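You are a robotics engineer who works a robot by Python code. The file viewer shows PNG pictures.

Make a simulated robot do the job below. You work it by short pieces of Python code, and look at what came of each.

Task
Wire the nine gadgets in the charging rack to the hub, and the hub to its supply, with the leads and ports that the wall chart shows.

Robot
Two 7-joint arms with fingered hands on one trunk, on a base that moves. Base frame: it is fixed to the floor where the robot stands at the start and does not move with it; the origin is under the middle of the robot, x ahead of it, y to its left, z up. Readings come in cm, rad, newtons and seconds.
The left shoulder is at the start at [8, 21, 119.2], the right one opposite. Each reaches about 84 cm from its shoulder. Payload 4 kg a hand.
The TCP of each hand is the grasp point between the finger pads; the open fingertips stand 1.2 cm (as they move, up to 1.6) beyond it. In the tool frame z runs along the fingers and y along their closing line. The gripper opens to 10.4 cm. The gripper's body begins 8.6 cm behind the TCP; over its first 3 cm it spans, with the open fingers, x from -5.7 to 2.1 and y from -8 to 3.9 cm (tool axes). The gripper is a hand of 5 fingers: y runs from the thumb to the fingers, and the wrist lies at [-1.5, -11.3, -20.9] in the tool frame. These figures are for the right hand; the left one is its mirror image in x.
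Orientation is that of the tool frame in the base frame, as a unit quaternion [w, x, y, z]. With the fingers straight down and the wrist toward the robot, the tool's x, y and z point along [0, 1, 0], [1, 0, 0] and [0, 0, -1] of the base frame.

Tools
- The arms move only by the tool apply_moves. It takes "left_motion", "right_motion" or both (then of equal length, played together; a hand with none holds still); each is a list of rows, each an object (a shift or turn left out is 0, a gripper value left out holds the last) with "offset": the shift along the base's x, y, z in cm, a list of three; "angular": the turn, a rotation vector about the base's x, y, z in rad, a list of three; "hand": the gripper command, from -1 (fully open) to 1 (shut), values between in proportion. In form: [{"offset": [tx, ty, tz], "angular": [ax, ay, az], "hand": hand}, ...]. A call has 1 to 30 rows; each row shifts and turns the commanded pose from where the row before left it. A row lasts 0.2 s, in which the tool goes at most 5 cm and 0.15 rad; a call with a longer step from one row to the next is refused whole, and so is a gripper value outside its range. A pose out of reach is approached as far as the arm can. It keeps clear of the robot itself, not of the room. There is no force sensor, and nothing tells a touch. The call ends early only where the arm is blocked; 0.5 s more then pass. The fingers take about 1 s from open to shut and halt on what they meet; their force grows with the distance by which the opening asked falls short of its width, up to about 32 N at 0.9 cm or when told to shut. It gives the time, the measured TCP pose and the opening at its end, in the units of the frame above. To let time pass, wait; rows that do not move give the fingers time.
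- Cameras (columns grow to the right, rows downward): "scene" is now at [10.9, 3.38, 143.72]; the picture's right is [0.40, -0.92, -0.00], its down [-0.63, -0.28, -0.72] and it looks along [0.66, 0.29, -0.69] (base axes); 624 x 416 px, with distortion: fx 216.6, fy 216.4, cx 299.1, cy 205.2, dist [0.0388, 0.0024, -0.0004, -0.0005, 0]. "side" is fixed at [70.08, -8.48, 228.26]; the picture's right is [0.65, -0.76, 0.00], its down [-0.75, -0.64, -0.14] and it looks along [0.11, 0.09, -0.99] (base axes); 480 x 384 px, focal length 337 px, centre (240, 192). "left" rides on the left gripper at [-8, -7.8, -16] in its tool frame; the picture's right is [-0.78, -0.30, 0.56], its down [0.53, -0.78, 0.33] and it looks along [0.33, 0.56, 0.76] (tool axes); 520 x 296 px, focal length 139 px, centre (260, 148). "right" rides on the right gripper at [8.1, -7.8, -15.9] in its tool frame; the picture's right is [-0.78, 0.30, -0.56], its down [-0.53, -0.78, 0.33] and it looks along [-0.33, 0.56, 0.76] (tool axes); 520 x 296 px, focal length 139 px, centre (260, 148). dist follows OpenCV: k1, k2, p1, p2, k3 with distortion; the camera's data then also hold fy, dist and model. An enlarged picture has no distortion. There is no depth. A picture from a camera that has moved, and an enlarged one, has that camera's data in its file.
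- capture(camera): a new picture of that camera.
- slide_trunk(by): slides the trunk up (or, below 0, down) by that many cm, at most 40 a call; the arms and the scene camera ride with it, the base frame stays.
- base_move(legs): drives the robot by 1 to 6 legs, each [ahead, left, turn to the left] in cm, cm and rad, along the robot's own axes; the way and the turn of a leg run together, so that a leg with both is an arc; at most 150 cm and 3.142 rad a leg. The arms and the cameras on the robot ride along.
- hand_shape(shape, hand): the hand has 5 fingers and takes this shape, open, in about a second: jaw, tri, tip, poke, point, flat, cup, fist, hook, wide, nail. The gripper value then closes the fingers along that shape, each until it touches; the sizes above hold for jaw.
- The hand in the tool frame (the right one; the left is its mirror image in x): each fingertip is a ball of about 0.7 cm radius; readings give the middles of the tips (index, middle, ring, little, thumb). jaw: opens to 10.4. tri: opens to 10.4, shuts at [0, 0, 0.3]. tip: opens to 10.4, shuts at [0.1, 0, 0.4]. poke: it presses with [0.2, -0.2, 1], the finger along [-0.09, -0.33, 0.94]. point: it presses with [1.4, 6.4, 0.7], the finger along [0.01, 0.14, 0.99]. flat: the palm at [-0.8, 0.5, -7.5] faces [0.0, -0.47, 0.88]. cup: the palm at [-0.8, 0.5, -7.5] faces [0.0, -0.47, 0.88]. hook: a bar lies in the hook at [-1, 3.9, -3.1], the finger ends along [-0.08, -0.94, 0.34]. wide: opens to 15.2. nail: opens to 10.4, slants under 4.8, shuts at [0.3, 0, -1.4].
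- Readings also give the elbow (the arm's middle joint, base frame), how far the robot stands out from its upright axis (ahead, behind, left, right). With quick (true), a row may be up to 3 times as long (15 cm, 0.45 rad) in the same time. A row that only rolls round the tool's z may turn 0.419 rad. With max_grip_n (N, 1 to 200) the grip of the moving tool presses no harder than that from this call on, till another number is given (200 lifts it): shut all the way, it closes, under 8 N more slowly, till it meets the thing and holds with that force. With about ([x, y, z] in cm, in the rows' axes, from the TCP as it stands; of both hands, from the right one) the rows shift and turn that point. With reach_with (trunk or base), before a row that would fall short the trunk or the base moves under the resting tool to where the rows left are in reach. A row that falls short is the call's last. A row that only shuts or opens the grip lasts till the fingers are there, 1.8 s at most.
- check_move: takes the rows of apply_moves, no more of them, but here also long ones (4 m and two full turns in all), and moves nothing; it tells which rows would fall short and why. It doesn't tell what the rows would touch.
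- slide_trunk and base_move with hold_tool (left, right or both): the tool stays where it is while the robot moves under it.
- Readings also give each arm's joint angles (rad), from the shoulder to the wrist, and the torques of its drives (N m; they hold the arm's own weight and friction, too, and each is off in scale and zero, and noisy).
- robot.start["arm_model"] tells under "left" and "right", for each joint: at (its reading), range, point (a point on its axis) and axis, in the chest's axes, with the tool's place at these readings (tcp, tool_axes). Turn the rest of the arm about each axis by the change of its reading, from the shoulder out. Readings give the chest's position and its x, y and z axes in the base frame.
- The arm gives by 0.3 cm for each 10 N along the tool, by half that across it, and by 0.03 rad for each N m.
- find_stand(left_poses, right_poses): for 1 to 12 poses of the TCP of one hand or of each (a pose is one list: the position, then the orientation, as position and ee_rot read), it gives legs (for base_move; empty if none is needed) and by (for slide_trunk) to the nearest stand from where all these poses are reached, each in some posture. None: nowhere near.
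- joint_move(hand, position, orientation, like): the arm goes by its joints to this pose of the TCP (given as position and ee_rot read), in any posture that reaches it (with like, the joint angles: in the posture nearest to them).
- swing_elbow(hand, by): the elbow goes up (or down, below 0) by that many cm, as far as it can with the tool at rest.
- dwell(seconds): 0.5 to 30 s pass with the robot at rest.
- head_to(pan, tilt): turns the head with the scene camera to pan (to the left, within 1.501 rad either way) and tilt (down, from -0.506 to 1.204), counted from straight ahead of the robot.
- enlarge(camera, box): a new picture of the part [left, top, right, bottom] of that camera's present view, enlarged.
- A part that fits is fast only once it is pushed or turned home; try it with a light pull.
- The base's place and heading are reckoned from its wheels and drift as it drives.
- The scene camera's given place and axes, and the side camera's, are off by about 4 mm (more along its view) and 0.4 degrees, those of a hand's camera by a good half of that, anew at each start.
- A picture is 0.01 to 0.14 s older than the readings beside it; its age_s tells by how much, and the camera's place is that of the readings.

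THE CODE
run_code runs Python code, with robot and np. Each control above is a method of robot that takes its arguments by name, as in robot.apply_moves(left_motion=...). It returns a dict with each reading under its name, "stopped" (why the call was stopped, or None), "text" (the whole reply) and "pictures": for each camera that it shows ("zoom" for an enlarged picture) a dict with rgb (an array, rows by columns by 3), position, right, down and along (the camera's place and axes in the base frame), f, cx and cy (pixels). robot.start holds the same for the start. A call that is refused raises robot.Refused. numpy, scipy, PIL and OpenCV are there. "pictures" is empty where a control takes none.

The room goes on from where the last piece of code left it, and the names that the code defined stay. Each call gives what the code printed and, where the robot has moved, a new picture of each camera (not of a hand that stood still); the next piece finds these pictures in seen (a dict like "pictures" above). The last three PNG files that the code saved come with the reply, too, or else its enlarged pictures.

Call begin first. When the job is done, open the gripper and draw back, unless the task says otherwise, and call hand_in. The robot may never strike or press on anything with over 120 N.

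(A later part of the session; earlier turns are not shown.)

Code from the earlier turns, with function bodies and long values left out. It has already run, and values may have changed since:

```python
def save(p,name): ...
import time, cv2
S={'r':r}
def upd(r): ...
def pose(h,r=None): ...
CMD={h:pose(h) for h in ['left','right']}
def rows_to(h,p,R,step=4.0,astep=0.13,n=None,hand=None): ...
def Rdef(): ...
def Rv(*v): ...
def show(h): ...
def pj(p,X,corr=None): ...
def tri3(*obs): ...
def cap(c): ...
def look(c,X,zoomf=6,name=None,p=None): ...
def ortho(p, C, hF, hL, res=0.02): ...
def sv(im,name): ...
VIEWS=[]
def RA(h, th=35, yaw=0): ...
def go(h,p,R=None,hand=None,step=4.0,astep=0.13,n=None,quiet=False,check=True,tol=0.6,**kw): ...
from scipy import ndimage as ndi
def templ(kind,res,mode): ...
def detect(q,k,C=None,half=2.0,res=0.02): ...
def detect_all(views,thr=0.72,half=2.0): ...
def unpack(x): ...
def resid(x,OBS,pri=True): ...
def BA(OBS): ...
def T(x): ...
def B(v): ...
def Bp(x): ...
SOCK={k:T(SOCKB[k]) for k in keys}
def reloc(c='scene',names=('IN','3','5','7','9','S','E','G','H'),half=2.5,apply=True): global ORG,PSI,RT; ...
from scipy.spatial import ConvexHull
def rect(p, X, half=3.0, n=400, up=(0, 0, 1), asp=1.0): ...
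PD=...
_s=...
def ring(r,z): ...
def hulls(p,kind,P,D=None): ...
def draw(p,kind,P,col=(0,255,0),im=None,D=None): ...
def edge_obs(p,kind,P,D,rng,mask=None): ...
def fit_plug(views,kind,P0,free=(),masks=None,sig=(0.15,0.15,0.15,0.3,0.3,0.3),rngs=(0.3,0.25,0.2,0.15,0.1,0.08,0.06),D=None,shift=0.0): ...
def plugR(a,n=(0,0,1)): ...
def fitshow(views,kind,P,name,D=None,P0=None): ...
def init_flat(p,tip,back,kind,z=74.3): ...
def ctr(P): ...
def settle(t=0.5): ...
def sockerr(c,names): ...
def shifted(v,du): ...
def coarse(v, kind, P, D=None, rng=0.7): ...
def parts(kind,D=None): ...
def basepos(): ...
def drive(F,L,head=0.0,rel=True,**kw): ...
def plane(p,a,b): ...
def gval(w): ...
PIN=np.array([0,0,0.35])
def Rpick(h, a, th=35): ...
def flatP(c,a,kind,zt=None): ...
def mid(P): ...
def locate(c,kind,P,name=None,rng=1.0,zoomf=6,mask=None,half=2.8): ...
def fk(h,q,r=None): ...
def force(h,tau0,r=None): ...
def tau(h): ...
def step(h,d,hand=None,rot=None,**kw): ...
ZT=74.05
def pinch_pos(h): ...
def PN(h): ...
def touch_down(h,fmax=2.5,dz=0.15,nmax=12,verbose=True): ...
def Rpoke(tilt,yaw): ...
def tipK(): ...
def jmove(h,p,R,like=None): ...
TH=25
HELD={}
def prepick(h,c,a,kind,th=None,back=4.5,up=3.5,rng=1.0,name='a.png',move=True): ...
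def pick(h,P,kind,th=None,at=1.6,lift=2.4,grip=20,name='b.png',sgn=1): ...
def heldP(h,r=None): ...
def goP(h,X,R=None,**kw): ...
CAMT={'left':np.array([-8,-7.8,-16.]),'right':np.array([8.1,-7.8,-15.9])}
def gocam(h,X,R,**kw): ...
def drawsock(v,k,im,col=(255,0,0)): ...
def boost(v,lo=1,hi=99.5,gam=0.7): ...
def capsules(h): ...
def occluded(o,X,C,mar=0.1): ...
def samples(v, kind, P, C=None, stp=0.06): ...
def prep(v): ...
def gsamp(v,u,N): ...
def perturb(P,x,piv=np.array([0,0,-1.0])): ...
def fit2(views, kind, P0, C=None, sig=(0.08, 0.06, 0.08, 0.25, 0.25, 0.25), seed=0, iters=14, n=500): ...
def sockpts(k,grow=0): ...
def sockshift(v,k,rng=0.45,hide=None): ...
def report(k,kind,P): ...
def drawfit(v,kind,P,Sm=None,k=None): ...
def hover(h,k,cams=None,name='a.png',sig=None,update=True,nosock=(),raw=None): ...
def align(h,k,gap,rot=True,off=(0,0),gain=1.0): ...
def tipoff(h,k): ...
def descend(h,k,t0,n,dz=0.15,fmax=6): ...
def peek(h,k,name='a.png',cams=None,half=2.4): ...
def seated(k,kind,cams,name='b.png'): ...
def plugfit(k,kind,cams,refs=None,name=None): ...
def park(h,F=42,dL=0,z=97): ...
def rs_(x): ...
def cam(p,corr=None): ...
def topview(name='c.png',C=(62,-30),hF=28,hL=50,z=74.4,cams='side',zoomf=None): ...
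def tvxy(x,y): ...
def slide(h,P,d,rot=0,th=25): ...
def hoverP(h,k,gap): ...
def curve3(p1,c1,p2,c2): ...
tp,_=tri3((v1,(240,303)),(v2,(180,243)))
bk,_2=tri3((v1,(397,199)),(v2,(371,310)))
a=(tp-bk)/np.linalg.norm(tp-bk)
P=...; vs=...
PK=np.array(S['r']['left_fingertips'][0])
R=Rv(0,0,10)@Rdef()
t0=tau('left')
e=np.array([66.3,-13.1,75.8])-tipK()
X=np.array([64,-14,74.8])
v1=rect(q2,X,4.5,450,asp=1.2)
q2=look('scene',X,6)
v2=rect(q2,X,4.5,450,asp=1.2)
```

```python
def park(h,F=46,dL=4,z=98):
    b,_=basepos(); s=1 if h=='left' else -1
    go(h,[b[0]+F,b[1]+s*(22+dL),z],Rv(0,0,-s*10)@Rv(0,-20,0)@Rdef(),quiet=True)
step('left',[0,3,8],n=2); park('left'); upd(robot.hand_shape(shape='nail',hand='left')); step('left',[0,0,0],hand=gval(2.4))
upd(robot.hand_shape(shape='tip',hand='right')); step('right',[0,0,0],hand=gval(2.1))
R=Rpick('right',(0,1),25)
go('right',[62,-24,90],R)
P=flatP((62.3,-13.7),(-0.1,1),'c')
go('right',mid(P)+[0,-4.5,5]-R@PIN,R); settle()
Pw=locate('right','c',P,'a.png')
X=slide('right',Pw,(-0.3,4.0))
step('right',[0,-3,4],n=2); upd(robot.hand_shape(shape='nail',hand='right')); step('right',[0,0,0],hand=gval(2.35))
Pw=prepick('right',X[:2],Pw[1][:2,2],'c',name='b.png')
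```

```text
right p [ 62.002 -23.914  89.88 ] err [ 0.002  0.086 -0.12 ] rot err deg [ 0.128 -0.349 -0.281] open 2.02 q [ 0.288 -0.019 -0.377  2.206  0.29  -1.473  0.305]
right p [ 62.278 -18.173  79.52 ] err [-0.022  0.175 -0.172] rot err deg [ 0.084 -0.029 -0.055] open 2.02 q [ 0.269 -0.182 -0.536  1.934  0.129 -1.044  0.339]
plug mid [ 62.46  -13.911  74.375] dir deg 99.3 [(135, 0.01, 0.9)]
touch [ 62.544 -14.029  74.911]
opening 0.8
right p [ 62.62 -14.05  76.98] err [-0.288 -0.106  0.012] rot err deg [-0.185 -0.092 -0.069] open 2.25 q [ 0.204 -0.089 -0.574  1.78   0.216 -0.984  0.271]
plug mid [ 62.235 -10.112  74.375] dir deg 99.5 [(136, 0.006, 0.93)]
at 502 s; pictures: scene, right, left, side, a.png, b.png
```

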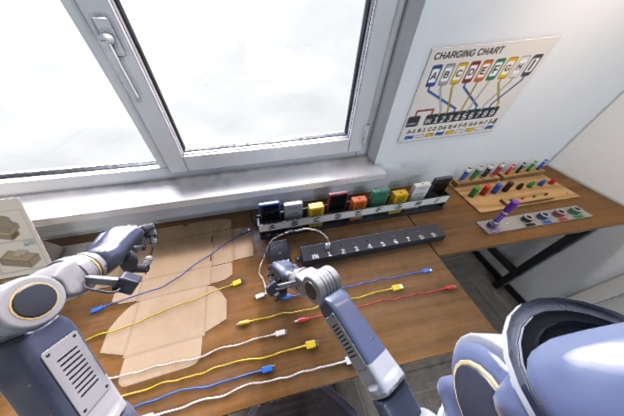

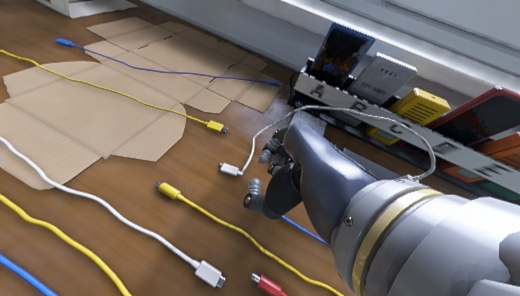

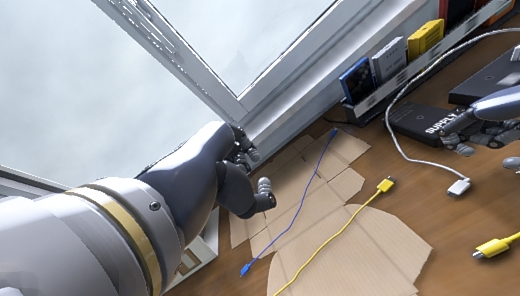

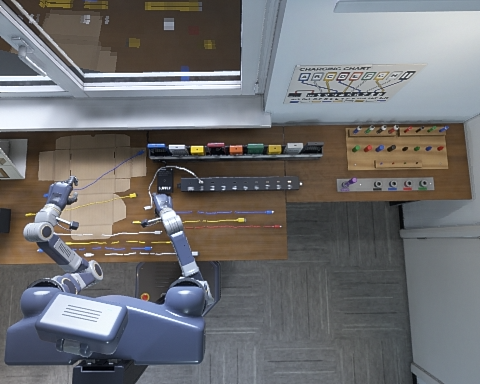

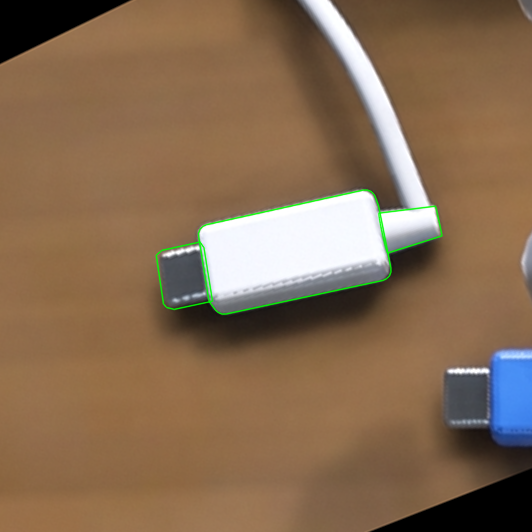

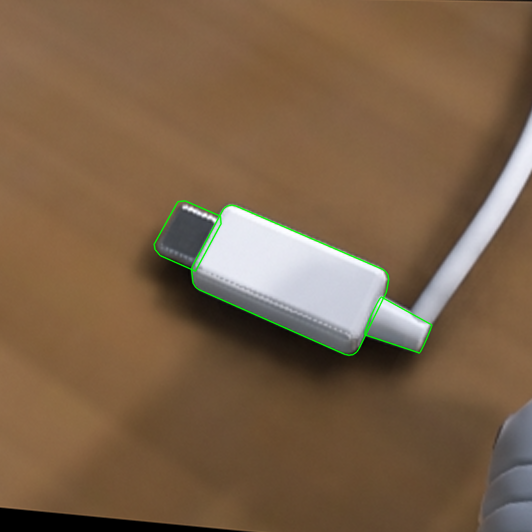

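```python
def pick(h,P,kind,th=None,at=1.7,lift=2.4,grip=12,name='b.png',sgn=1,zmax=74.98,zt=None):
    th=TH if th is None else th
    a=P[1][:,2]; R=Rpick(h,a*sgn,th); c=P[0]-a*at; c[2]=(ZT if zt is None else zt)+0.8
    pn=PN(h)+np.array([0,-0.12,0])
    go(h,c+[0,0,1.8]-R@pn,R,quiet=True)
    go(h,c+[0,0,0.7]-R@pn,R,quiet=True); settle()
    e=pose(h)[0]-CMD[h][0]; step(h,[-e[0]*0.7,-e[1]*0.7,-0.1])
    t0=touch_down(h,fmax=3.5,verbose=False); X=pinch_pos(h); print('touch at',X,'aim',c,force(h,t0).round(1))
    if X[2]>zmax:
        print('TOO HIGH'); q=look(h,X,5); save(rect(q,X,5,450),name); return False
    return close_on(h,P,kind,lift,grip,name)
def close_on(h,P,kind,lift=2.4,grip=12,name='b.png'):
    step(h,[0,0,0],hand=1.0,max_grip_n=5)
    p,R_=pose(h); Pt=(R_.T@(P[0]-p),R_.T@P[1])
    step(h,[0,0,lift],n=3); o1=S['r'][h+'_opening']
    if o1<0.3: print('MISSED',o1); return False
    step(h,[0,0,0],hand=1.0,max_grip_n=grip)
    settle(); print('opening',o1,S['r'][h+'_opening'],S['r'][h+'_fingertips'][0],S['r'][h+'_fingertips'][4])
    HELD[h]=dict(kind=kind,P=Pt)
    Pw=heldP(h); q=look(h,ctr(Pw),6); v=rect(q,ctr(Pw),2.8,400,up=-Pw[1][:,2]); sv(draw(v,kind,Pw),name)
    return True
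pick('right',Pw,'c',at=1.6)
```

```text
touch at [ 62.44  -10.384  74.833] aim [ 62.285 -10.408  74.85 ] [-0.4  0.2  4.5]
opening 0.7 0.67 [0.32, 1.03, -1.26] [0.2, -1.27, -1.51]
at 511 s; pictures: scene, right, side, b.png
```

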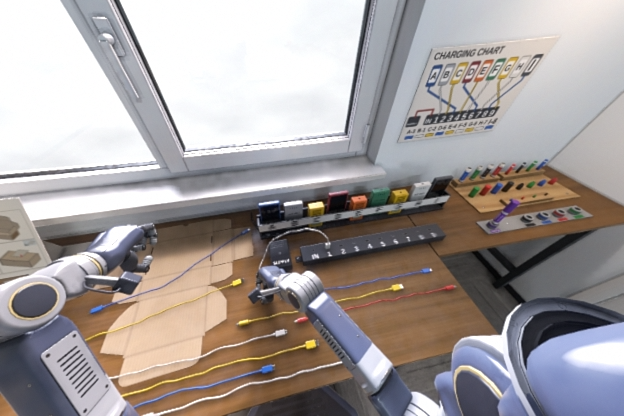

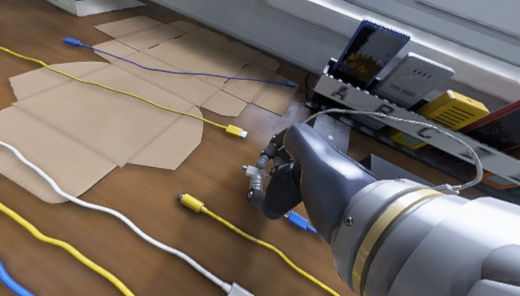

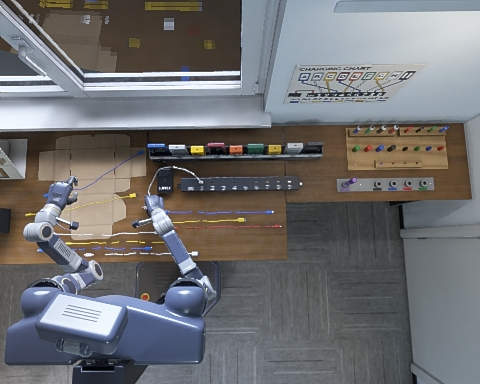

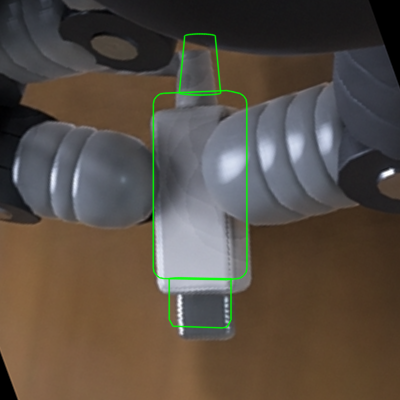

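```python
goP('right',[62,-14,87],step=3)
goP('right',[66,-24,97],RA('right',TH),step=3,astep=0.12)
goP('right',[86.6,-25.5,95],step=3)
q=look('scene',[82,-25,90],3.5,'b.png')
Pw=heldP('right'); q=look('right',ctr(Pw),4); v=boost(rect(q,ctr(Pw),4,400)); sv(draw(v,'c',Pw),'a.png')
```

```text
right p [ 61.982 -13.634  85.53 ] err [ 0.05  -0.042 -0.063] rot err deg [-0.171 -0.17   0.148] open 0.66 q [ 0.159  0.03  -0.606  1.998  0.185 -1.276  0.436]
right p [ 67.435 -24.095  96.81 ] err [ 0.028 -0.095  0.223] rot err deg [ 0.138 -0.214  0.152] open 0.66 q [ 0.274 -0.108 -0.286  2.229  0.721 -1.127 -1.967]
right p [ 88.016 -25.413  94.63 ] err [0.009 0.087 0.043] rot err deg [ 0.117 -0.102  0.265] open 0.55 q [ 0.26   0.527 -0.353  1.445  0.915 -0.916 -2.016]
at 518 s; pictures: scene, right, side, b.png, a.png
```

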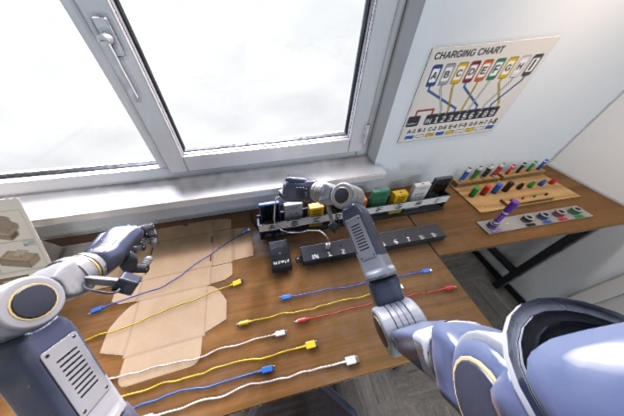

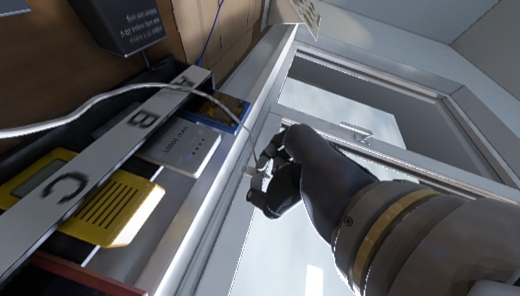

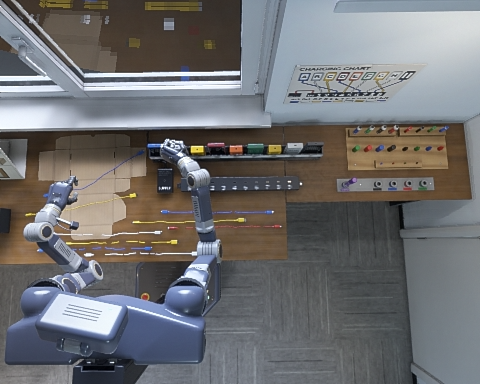

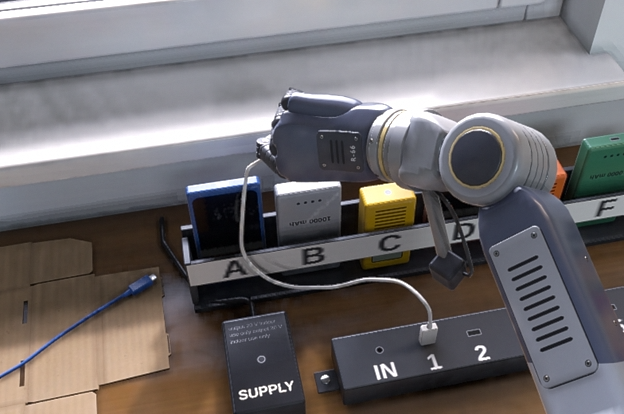

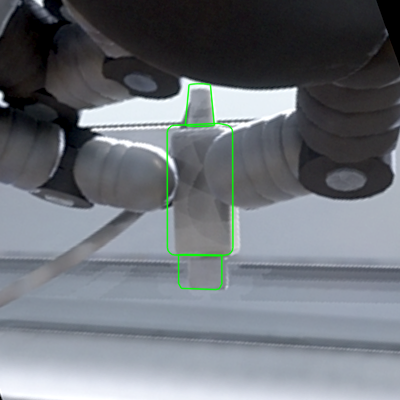

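```python
def both(tl,tr,step=4.0,astep=0.13):
    n=max(len(rows_to(h,*t,step,astep)) for h,t in (('left',tl),('right',tr)))
    kw={h+'_motion':rows_to(h,*t,n=n) for h,t in (('left',tl),('right',tr))}
    t=robot.check_move(**kw)['text']
    if 'short' in t: print('NOT MOVED',t); raise RuntimeError('reach')
    upd(robot.apply_moves(**kw)); CMD['left']=(np.array(tl[0],float),tl[1]); CMD['right']=(np.array(tr[0],float),tr[1]); show('left'); show('right')
def camT(h,X,R): return (np.array(X,float)-R@CAMT[h],R)
def hovT(h,k,gap):
    P=heldP(h); tip=P[0]+P[1][:,2]*PD[HELD[h]['kind']]['l']; return (CMD[h][0]+SOCK[k]+[0,0,gap]-tip,CMD[h][1])
both(camT('left',[77,4,96],Rv(0,0,-25)@RA('left',22)),hovT('right','B',1.1)); settle()
P=hover('right','B',nosock=('right',),raw='b.png',sig=(0.12,0.08,0.1,0.25,0.25,0.25))
```

```text
left p [ 89.75 -10.55  97.37] err [-0.115  0.056 -0.054] rot err deg [ 0.285 -0.258 -0.217] open 2.4 q [ 0.286  0.798 -0.459  1.119  1.401 -1.119 -2.423]
right p [ 87.82  -25.491  90.89 ] err [-0.123 -0.096 -0.166] rot err deg [ 0.117 -0.102  0.265] open 0.57 q [ 0.262  0.471 -0.356  1.393  0.963 -0.848 -2.122]
  right socket score 0 shift cm [0. 0.]
  left socket score 0.92 shift cm [0.084 0.015]
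  fit [(118, 0.87), (78, 0.9)] moved [ 0.306  0.086 -0.012]
tip-sock [ 0.244 -0.118  0.859]  lean of tip F 1.2 L -0.9 yaw 9.7
at 522 s; pictures: scene, right, left, side, a.png, b.png
```

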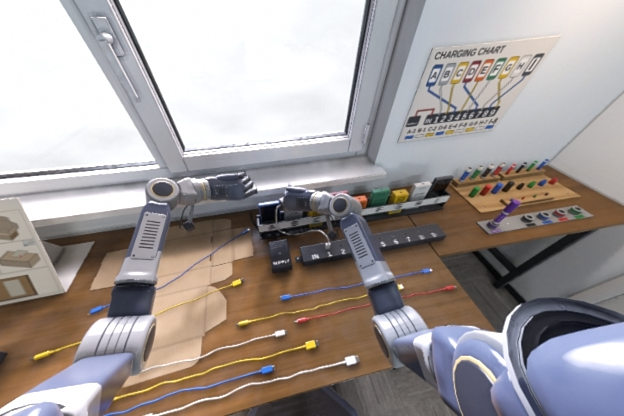

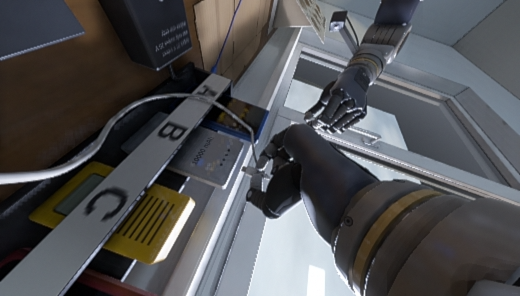

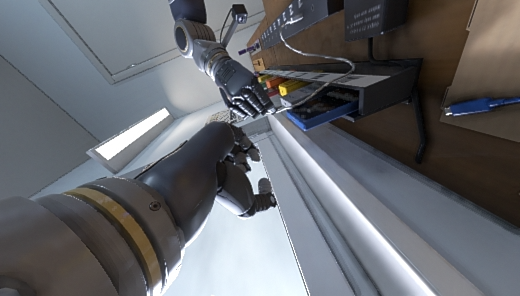

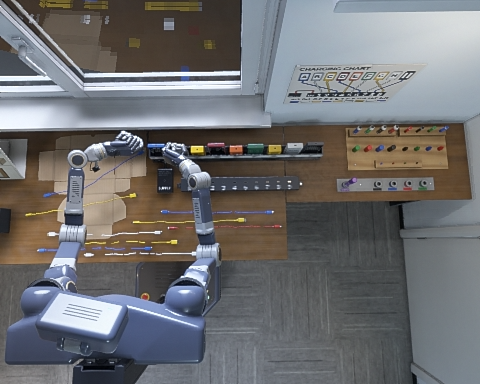

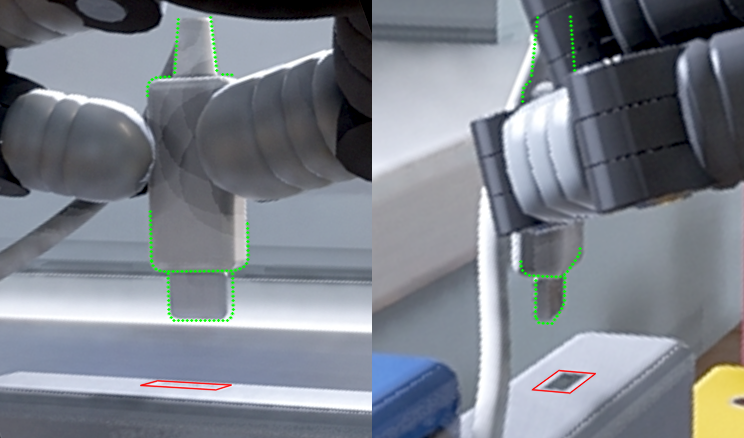

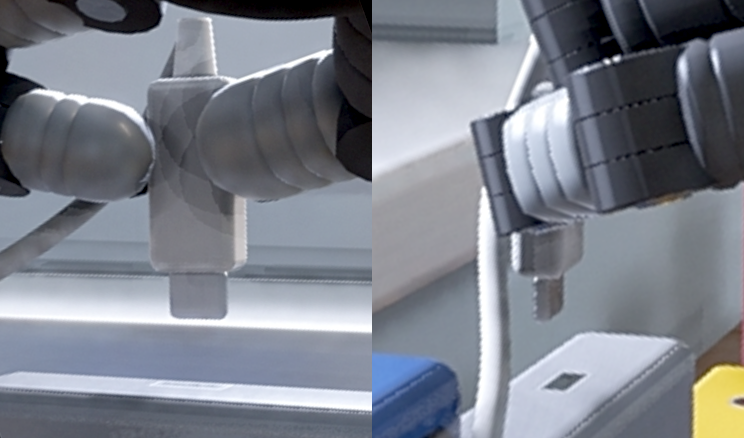

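```python
_parts2=parts
def parts(kind,D=None):
    b,m,c=_parts2(kind,D); D=D or PD[kind]
    if kind=='c':
        r=0.11; m=np.vstack([(np.array([D['w']/2-r,D['t']/2-r,0])+r*np.array([[np.cos(t),np.sin(t),0] for t in np.linspace(0,np.pi/2,4)])*s+[0,0,z])*[a,b_,1] for a in(1,-1) for b_ in(1,-1) for z,s in((0,1),(D['l']-0.1,1),(D['l']-0.03,0.7),(D['l'],0.1))])
    return [b,m,c]
P=hover('right','B',sig=(0.08,0.06,0.1,0.2,0.2,0.2))
```

```text
right socket score 0.51 shift cm [ 0.04  -0.407]
  left socket score 0.93 shift cm [0.085 0.015]
  fit [(115, 0.97), (81, 0.49)] moved [-0.035  0.058 -0.415]
tip-sock [ 0.183 -0.064  0.444]  lean of tip F -1.1 L -1.3 yaw 6.3
at 522 s; pictures: a.png
```

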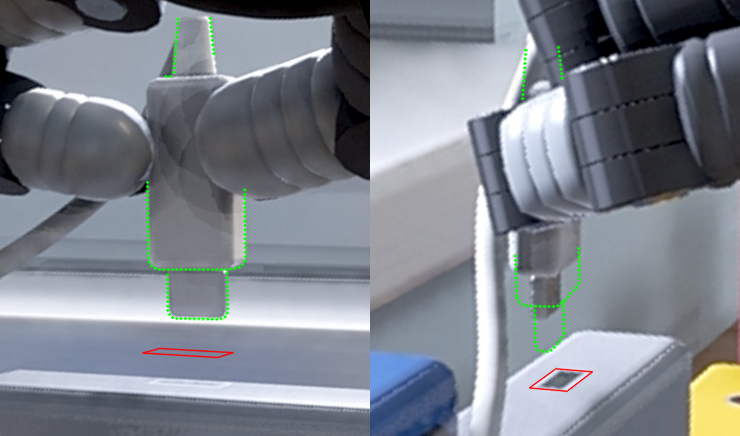

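```python
GD={k:v for ks,v in (('ADI',(7.1,0.9,0.3)),('BFH',(6.55,1.4,0.3)),('CEG',(5.35,2.4,0.3))) for k in ks}
def boxsamples(v,k,dims=None):
    W,Tk,r=dims or GD[k]; V=np.vstack([(np.array([Tk/2-r,W/2-r,4-r])+r*_s)*np.array([a,b,c])+[0,0,-4] for a in(1,-1) for b in(1,-1) for c in(1,-1)])+SOCK[k]
    u=pj(v,V); idx=ConvexHull(u).vertices; cen=u[idx].mean(0); X=[];N=[]; acc=0
    for a,b in zip(idx,np.roll(idx,-1)):
        e=u[b]-u[a]; Ln=np.linalg.norm(e); nr=np.array([e[1],-e[0]])/Ln
        while acc<Ln:
            x=V[a]+(V[b]-V[a])*acc/Ln; acc+=4
            if x[2]>SOCK[k][2]-2.5: X.append(x); N.append(nr)
        acc-=Ln
    return np.array(X),np.array(N)
def polysamples(v,Pts,stp=3):
    u=pj(v,Pts); X=[];N=[]
    for a in range(len(Pts)):
        b=(a+1)%len(Pts); e=u[b]-u[a]; Ln=np.linalg.norm(e); n=max(1,int(Ln/stp))
        for s in (np.arange(n)+.5)/n: X.append(Pts[a]+s*(Pts[b]-Pts[a])); N.append([e[1]/Ln,-e[0]/Ln])
    return np.array(X),np.array(N)
def edgeshift(v,X,N,rng=0.4,sc=75,prior=0.25):
    v=prep(v); u=pj(v,X); n=int(rng*sc); g=np.arange(-n,n+1.); D=np.stack(np.meshgrid(g,g),-1).reshape(-1,2)
    s=np.sqrt(np.minimum(gsamp(v,u[None]+D[:,None],N[None]),12)+0.3).sum(1)-4*((D/sc/prior)**2).sum(1)
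    d0=D[s.argmax()]; g=np.arange(-1,1.01,0.2); D=d0+np.stack(np.meshgrid(g,g),-1).reshape(-1,2)
    s=np.sqrt(np.minimum(gsamp(v,u[None]+D[:,None],N[None]),12)+0.3).sum(1); d=D[s.argmax()]
    return d,float((gsamp(v,u+d,N)>1.2).mean())
def gadgetshift(q,k,Xc,dims=None):
    v=boost(rect(q,Xc,3.6,540,asp=1.3)); X,N=boxsamples(v,k,dims); X2,N2=polysamples(v,SOCK[k]+sockpts(k,-0.01))
    d,s=edgeshift(v,np.vstack([X,X2]),np.vstack([N,N2])); im=v['rgb'].copy()
    for u in pj(v,X)+d: cv2.circle(im,(int(round(u[0]*16)),int(round(u[1]*16))),12,(255,0,0),-1,cv2.LINE_AA,4)
    S['gim']=im; return s,d
Xc=SOCK['B']+[0,0,0.5]; q=look('right',Xc,5); print(gadgetshift(q,'B',Xc)); sv(S['gim'],'a.png')
```

```text
(0.9580152671755725, array([-11. ,  16.4]))
at 522 s; pictures: a.png
```

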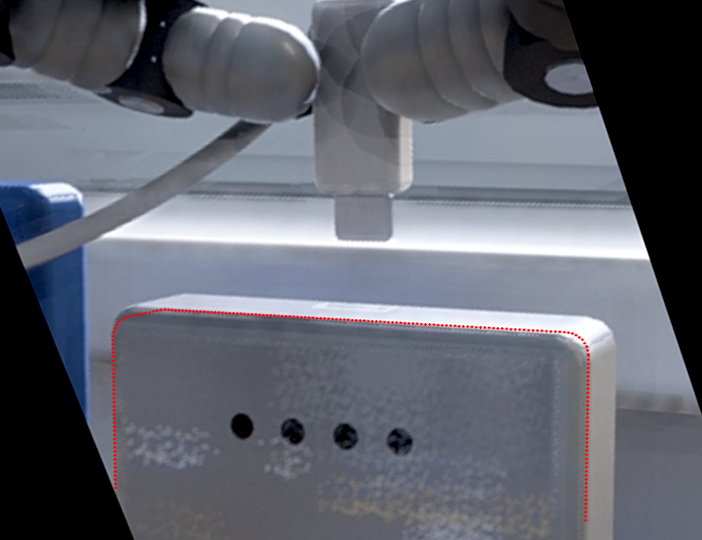

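```python
ims=[]
for k,vi in [('B',11),('A',11),('C',11),('F',7),('D',7),('E',7)]:
    q=VIEWS[vi]['z'][k]; s,X,u=detect(q,k,half=2.4); im=ortho(q,X,1.6,4.0,0.0125).copy(); H,W=im.shape[:2]
    g=im.astype(float); col=g[:,W//2+100:W//2+140].mean(1); row=g[H//2-8:H//2+8].mean(0)
    def pk(pr,c):
        d=np.linalg.norm(ndi.gaussian_filter1d(pr,2,axis=0,order=1),axis=1); i=[j for j in range(1,len(d)-1) if d[j]>d[j-1] and d[j]>=d[j+1] and d[j]>2.5]
        return [round((c-j)*0.0125,2) for j in i]
    print(k,round(s,2),'cam',(cam(q)[0]-X).round(0),'F edges',pk(col,H//2),'L edges',[x for x in pk(row,W//2) if abs(x)>2])
    ims.append(cv2.resize(im,None,fx=0.7,fy=0.7))
sv(np.vstack([np.hstack(ims[i:i+2]) for i in (0,2,4)]),'a.png')
```

```text
B 0.96 cam [-21.  17.  29.] F edges [0.9, 0.79, 0.6, -0.8, -0.86, -0.94, -1.11] L edges [3.85, 3.74, 3.51, 3.36, 3.16, -3.1, -3.19, -3.31]
A 0.7 cam [-23.   6.  28.] F edges [0.48, 0.25, -0.31, -0.8, -0.99, -1.16, -1.26] L edges [3.93, 3.84, 2.89, 2.7, 2.58, 2.35]
C 0.88 cam [-21.  25.  32.] F edges [1.4, 1.29, 1.1, -1.29, -1.36, -1.43] L edges [3.94, 2.99, 2.83, 2.59, -2.44, -2.54, -3.03, -3.29]
F 0.96 cam [-25. -13.  31.] F edges [0.74, 0.59, -0.65, -0.8] L edges [3.25, 2.99, -3.12, -3.35, -3.68]
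D 0.94 cam [-25. -30.  29.] F edges [0.5, 0.36, -0.55, -0.64, -0.73, -1.29] L edges [3.41, -3.79, -3.93]
E 0.95 cam [-24. -22.  33.] F edges [1.28, 1.09, -1.29, -1.36, -1.44] L edges [3.49, 2.59, -2.8, -2.95, -3.7, -3.8]
at 522 s; pictures: a.png
```

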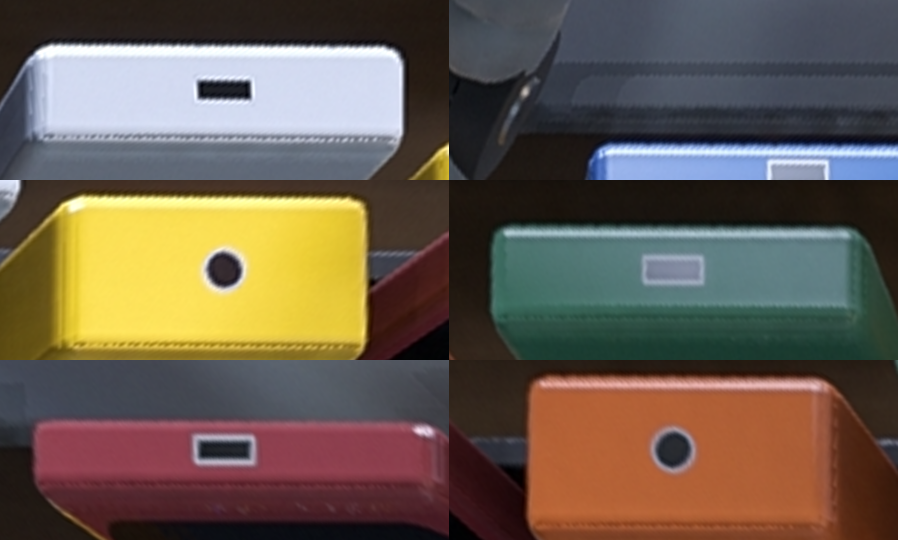

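```python
GD={k:v for ks,v in (('ADI',(7.2,1.3,0.3)),('BFH',(6.7,1.8,0.3)),('CEG',(5.4,2.8,0.3))) for k in ks}
def hubshift(q,k):
    # grazing view: top edges of the hub give the height, socket outline the side position
    v=boost(rect(q,SOCK[k],2.4,360,asp=1.6)); c=SOCK[k]; X=[];N=[]
    X2,N2=polysamples(v,c+sockpts(k,-0.01),2)
    s,du=sockshift(v,k,rng=0.25)
    return s,du
def hover(h,k,cams=None,name='a.png',sig=None,update=True,man={},raw=None,gimg=False):
    kind=HELD[h]['kind']; P0=heldP(h); cams=cams or [h,'left' if h=='right' else 'right']
    if S['r'][h+'_opening']<0.2: print('EMPTY HAND'); raise RuntimeError('empty')
    top=P0[0][2]+3.5; X=np.array([SOCK[k][0],SOCK[k][1],(top+SOCK[k][2]-0.6)/2]); half=max(2.6,(top-SOCK[k][2]+0.6)/2+0.1); vs=[]; extra=None
    for c in cams:
        q=look(c,X,6 if half<3.2 else 5); v=boost(rect(q,X,half,int(half*75)*2,asp=0.85))
        if c in man: s,du=1,np.array(man[c],float)
        elif c==h and k in GD:
            Xc=SOCK[k]+[0,0,0.0]; s,du=gadgetshift(look(c,Xc,5),k,Xc); extra=S['gim']
        elif c==h: s,du=sockshift(v,k,rng=0.25)
        else: s,du=sockshift(v,k)
        print(' ',c,'ref score',round(s,2),'shift cm',du/75)
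        if s>0.45: v=shifted(v,du)
        vs.append(v)
    P,q,Sm=fit2(vs,kind,P0,capsules(h),**({} if sig is None else {'sig':sig})); print('  fit',q,'moved',P[0]-P0[0],'opening',S['r'][h+'_opening'])
    d=report(k,kind,P)
    ims=[drawfit(v,kind,P,s_,k) for v,s_ in zip(vs,Sm)]
    if extra is not None:
        e=extra[190:460]; e=cv2.resize(e,None,fx=0.6,fy=0.6); pad=np.zeros((ims[0].shape[0],e.shape[1],3),np.uint8); pad[:e.shape[0]]=e; ims.append(pad)
    sv(np.hstack(ims),name); S['vs']=vs
    if raw: sv(np.hstack([v['rgb'] for v in vs]),raw)
    if update:
        p,R=pose(h); HELD[h]['P']=(R.T@(P[0]-p),R.T@P[1])
    S['P']=P; return P
Pq=heldP('right'); p,R=pose('right'); HELD['right']['P']=(R.T@(Pq[0]+[0,0,0.41]-p),R.T@Pq[1])
P=hover('right','B',sig=(0.08,0.06,0.1,0.2,0.2,0.2))
```

```text
right ref score 0.88 shift cm [0.096 0.013]
  left ref score 0.93 shift cm [0.084 0.015]
  fit [(116, 0.98), (81, 0.91)] moved [-0.003  0.06   0.01 ] opening 0.57
tip-sock [0.204 0.006 0.864]  lean of tip F 1.0 L -0.3 yaw 5.6
at 522 s; pictures: a.png
```

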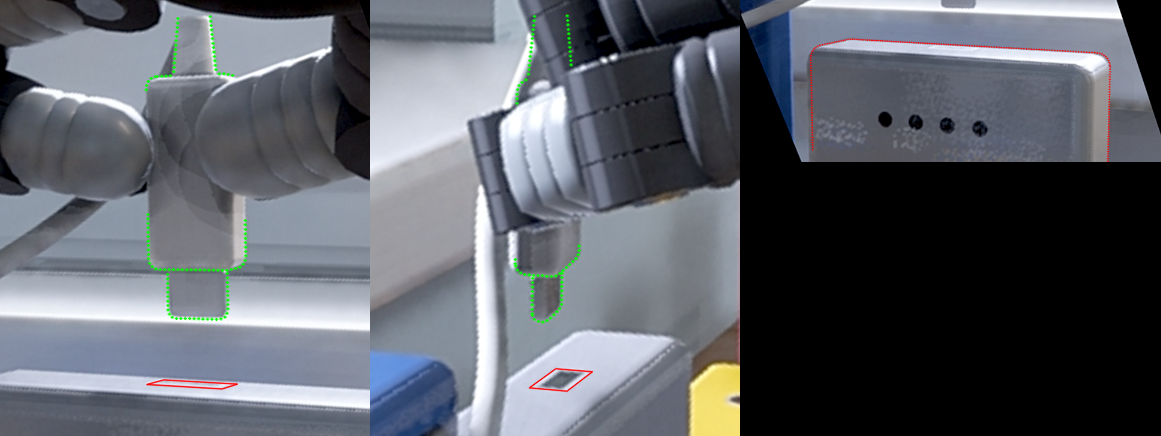

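```python
align('right','B',0.35)
P=hover('right','B',sig=(0.04,0.03,0.08,0.15,0.15,0.15))
```

```text
right ref score 0.89 shift cm [0.099 0.088]
  left ref score 0.89 shift cm [0.066 0.024]
  fit [(116, 0.94), (62, 0.9)] moved [-0.043 -0.125 -0.04 ] opening 0.57
tip-sock [-0.036 -0.036  0.339]  lean of tip F -0.3 L -0.5 yaw 0.3
at 525 s; pictures: scene, right, side, a.png
```

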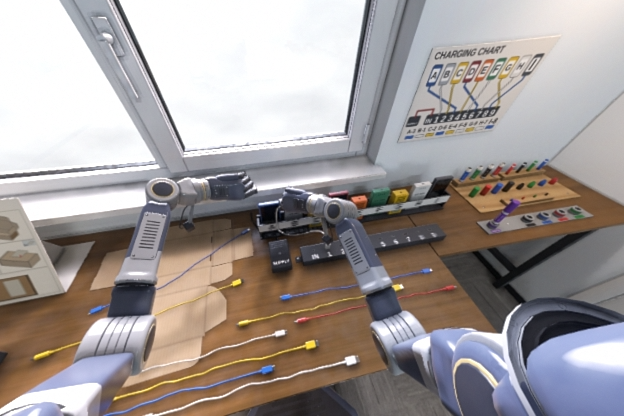

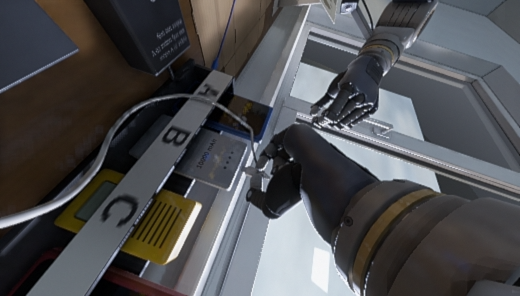

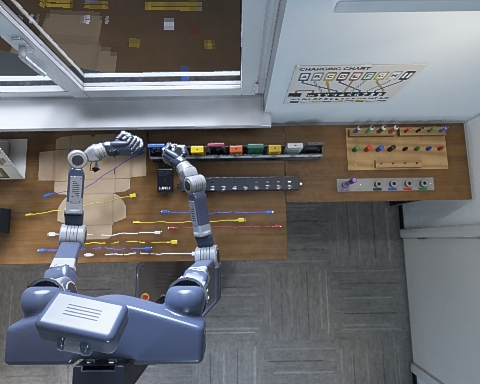

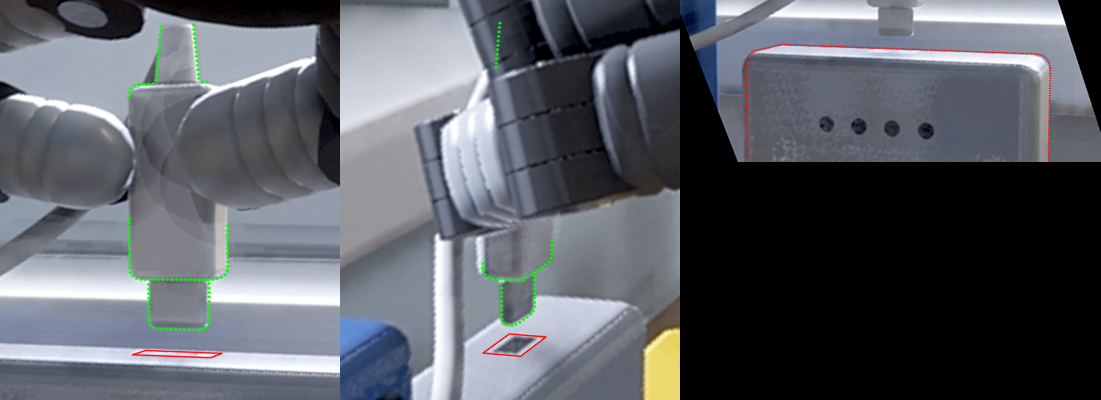

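```python
t0=tau('right'); step('right',[0.03,0.05,-0.15])
descend('right','B',t0,6,fmax=4.5)
peek('right','B')
```

```text
tip [-0.02 -0.03 -0.02] lag [-0.06 -0.06 -0.22] f [-1.  -0.1  1.8]
  tip [ 0.    0.08 -0.07] lag [-0.05  0.05 -0.12] f [-0.8 -0.2  2.6]
  tip [-0.08  0.05 -0.2 ] lag [-0.13  0.02 -0.1 ] f [-2.3 -0.3  3.6]
  tip [-0.01  0.05 -0.22] lag [-0.06  0.02  0.03] f [-1.9 -0.7  4.5]
at 527 s; pictures: scene, right, side, a.png
```

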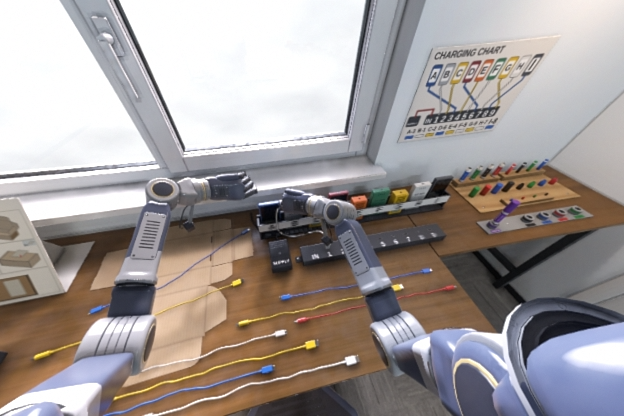

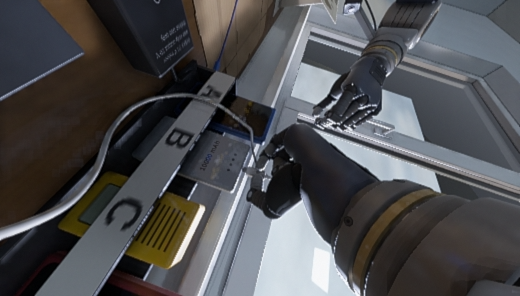

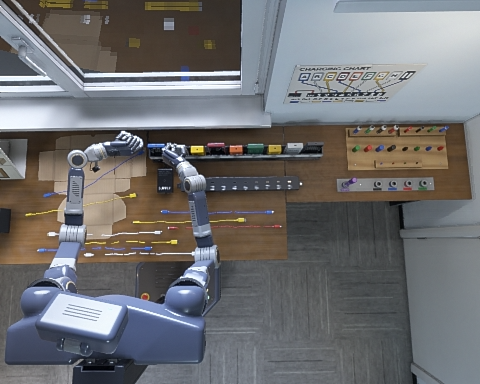

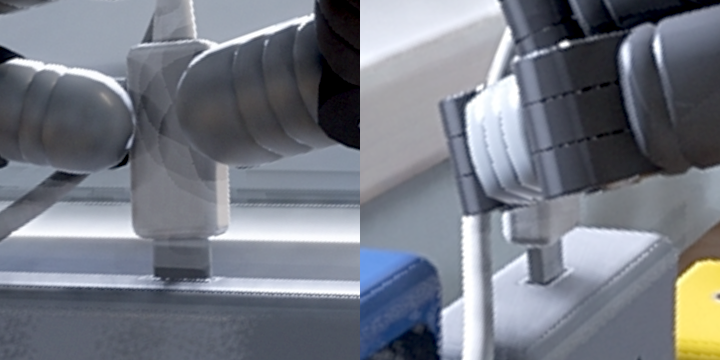

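```python
step('right',[0,0,0],hand=1.0,max_grip_n=22)
descend('right','B',t0,7,dz=0.17,fmax=12)
peek('right','B'); print(S['r']['right_opening'])
```

```text
tip [-0.05  0.07 -0.3 ] lag [-0.09  0.04  0.12] f [-0.4  0.9  5.4]
  tip [-0.15  0.15 -0.34] lag [-0.2   0.12  0.25] f [-2.5  0.5  8.4]
  tip [-0.11  0.17 -0.41] lag [-0.17  0.14  0.36] f [-2.8 -0.2  9.7]
  tip [-0.12  0.09 -0.43] lag [-0.19  0.06  0.51] f [-2.8  0.4 10.4]
  tip [-0.06  0.08 -0.48] lag [-0.12  0.06  0.63] f [-3.1  0.9 12.3]
0.5
at 530 s; pictures: scene, right, side, a.png
```

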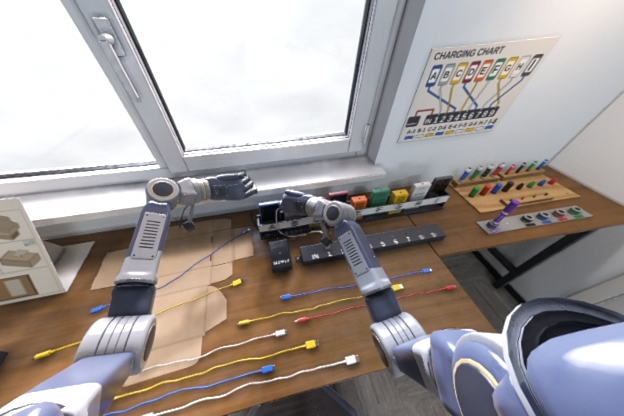

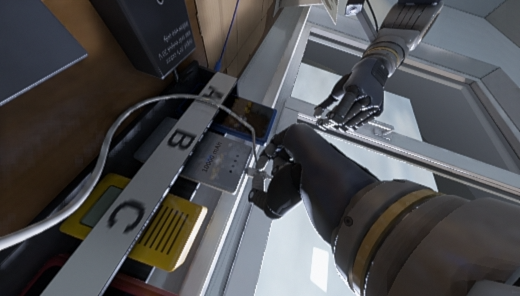

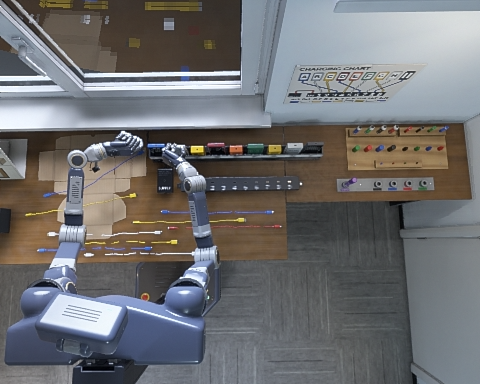

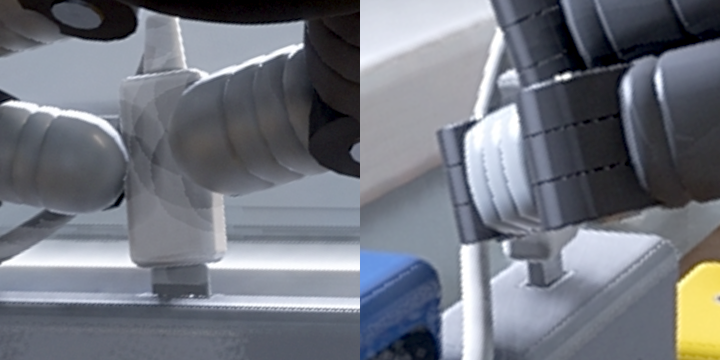

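```python
_samples=samples
ZCUT=[None]
def samples(v,kind,P,C=None,stp=0.06):
    X,N,W,sc=_samples(v,kind,P,C,stp)
    if ZCUT[0] is not None and len(X):
        ok=(P[0]+X@P[1].T)[:,2]>ZCUT[0]+0.08; X,N,W=X[ok],N[ok],W[ok]
    return X,N,W,sc
ZCUT[0]=SOCK['B'][2]
P=hover('right','B',sig=(0.1,0.1,0.1,0.2,0.2,0.25)); show('right')
```

```text
right ref score 0.82 shift cm [0.043 0.387]
  left ref score 0.56 shift cm [0.066 0.053]
  fit [(80, 0.95), (53, 0.92)] moved [ 0.071 -0.041  0.37 ] opening 0.5
tip-sock [-0.055 -0.023 -0.1  ]  lean of tip F -5.4 L -6.1 yaw 0.0
right p [ 87.675 -25.383  89.56 ] err [-0.123  0.056  0.631] rot err deg [ 0.008 -0.436  0.15 ] open 0.5 q [ 0.222  0.428 -0.356  1.403  0.838 -0.742 -2.004]
at 530 s; pictures: a.png
```

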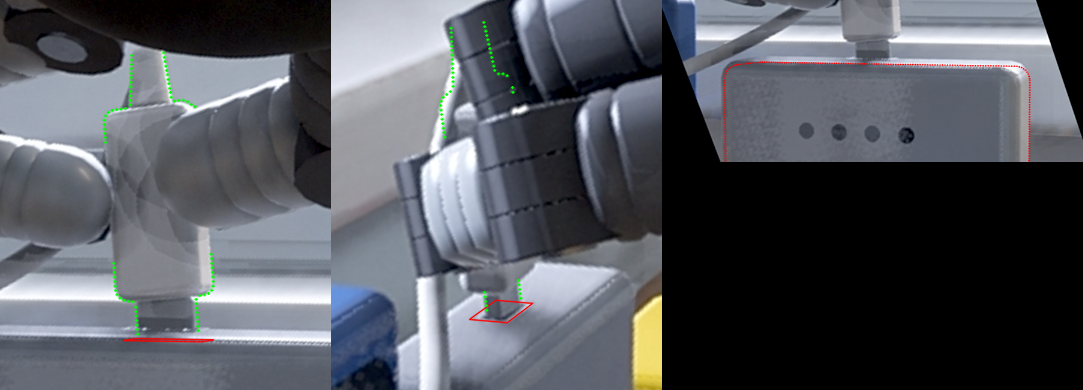

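```python
step('right',[0,0,0.35]); step('right',[-0.22,-0.24,0]); print(force('right',t0).round(1))
descend('right','B',t0,5,dz=0.15,fmax=11)
peek('right','B'); print(S['r']['right_opening'])
```

```text
[1.7 3.8 7. ]
  tip [-0.18 -0.03 -0.16] lag [-0.02  0.28  0.37] f [-1.4  2.5  9.1]
  tip [-0.15 -0.03 -0.21] lag [0.01 0.29 0.47] f [-1.4  2.7 10.9]
  tip [-0.28 -0.08 -0.58] lag [-0.12  0.24  0.25] f [-0.2  3.   8.3]
  tip [-0.27 -0.09 -0.61] lag [-0.11  0.23  0.37] f [-1.9  2.5  9.3]
  tip [-0.25  0.08 -0.82] lag [-0.09  0.4   0.31] f [-2.2  2.3  9.3]
0.47
at 533 s; pictures: scene, right, side, a.png
```

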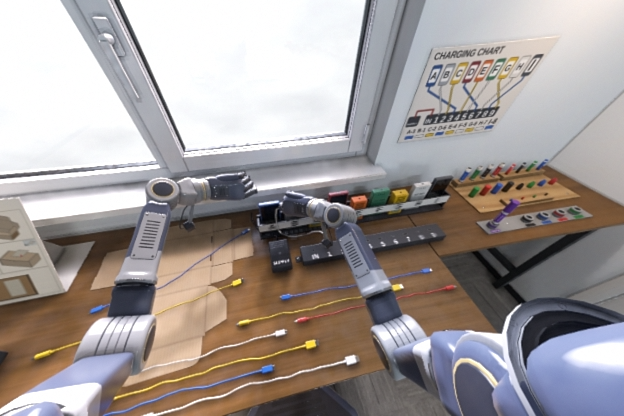

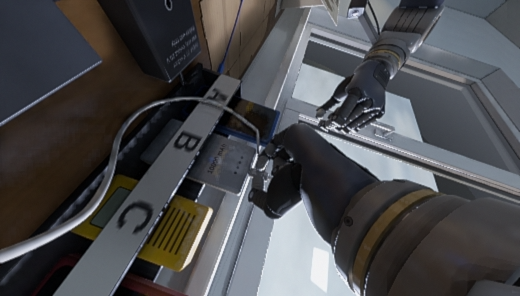

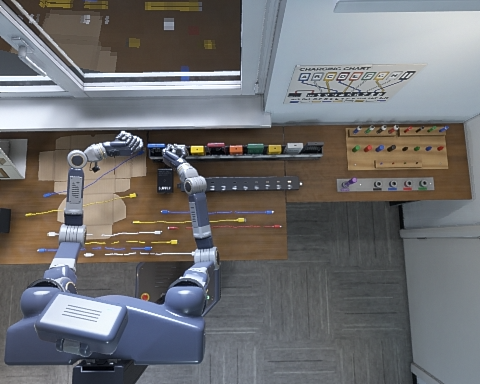

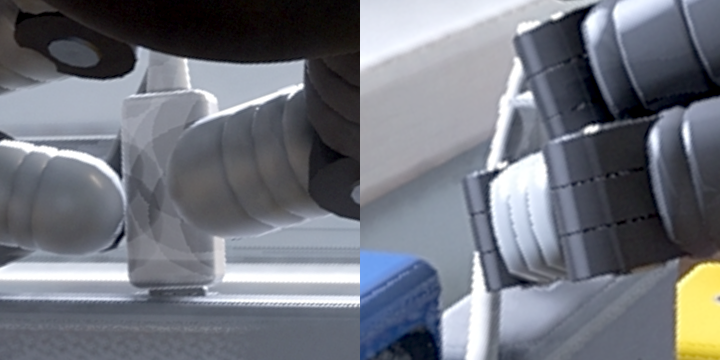

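```python
step('right',[-0.04,-0.04,0],hand=1.0,max_grip_n=32)
descend('right','B',t0,3,dz=0.13,fmax=15)
peek('right','B'); print(S['r']['right_opening'])
```

```text
tip [-0.28  0.09 -0.85] lag [-0.09  0.45  0.41] f [-1.8  2.6  9.6]
  tip [-0.28  0.09 -0.86] lag [-0.09  0.45  0.53] f [-2.4  2.3 11.3]
  tip [-0.28  0.08 -0.87] lag [-0.09  0.44  0.65] f [-2.6  2.4 14.3]
0.34
at 535 s; pictures: scene, side, a.png
```

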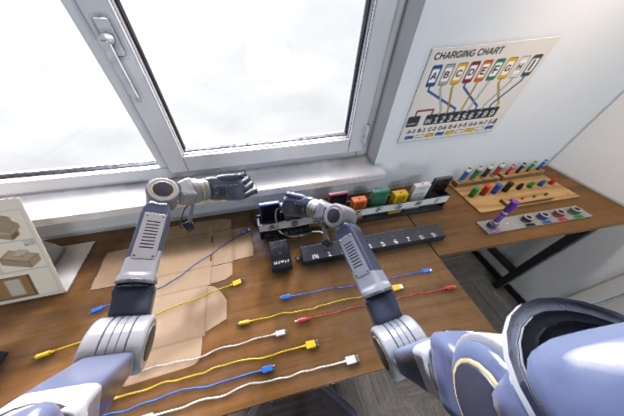

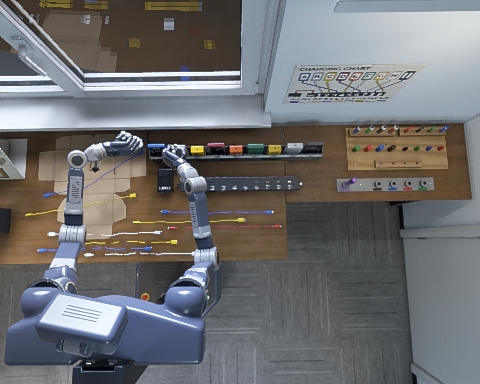

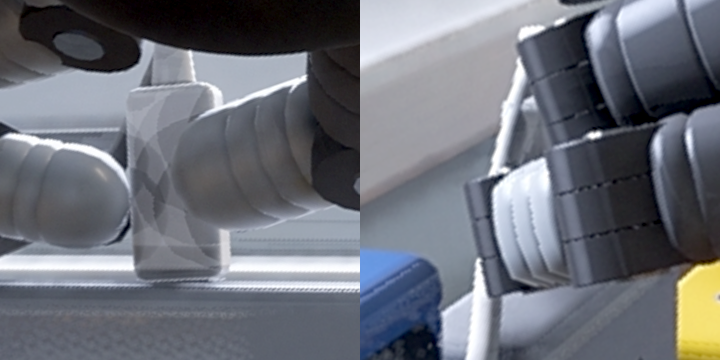

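```python
def release(h,t0,kind,back=(-2,0,0.6),back2=(-4,0,2.5)):
    for i in range(8):
        lag=pose(h)[0]-CMD[h][0]; f=force(h,t0)
        if f[2]<4: break
        step(h,[lag[0]*0.4,lag[1]*0.4,0.25])
    step(h,[0,0,0],hand=gval(PD[kind]['W']+0.45))
    step(h,back,n=3); step(h,back2,n=2); settle(); HELD.pop(h,None); ZCUT[0]=None
release('right',t0,'c')
seated('B','c',['right','left'])
```

```text
at 540 s; pictures: scene, right, side, b.png
```

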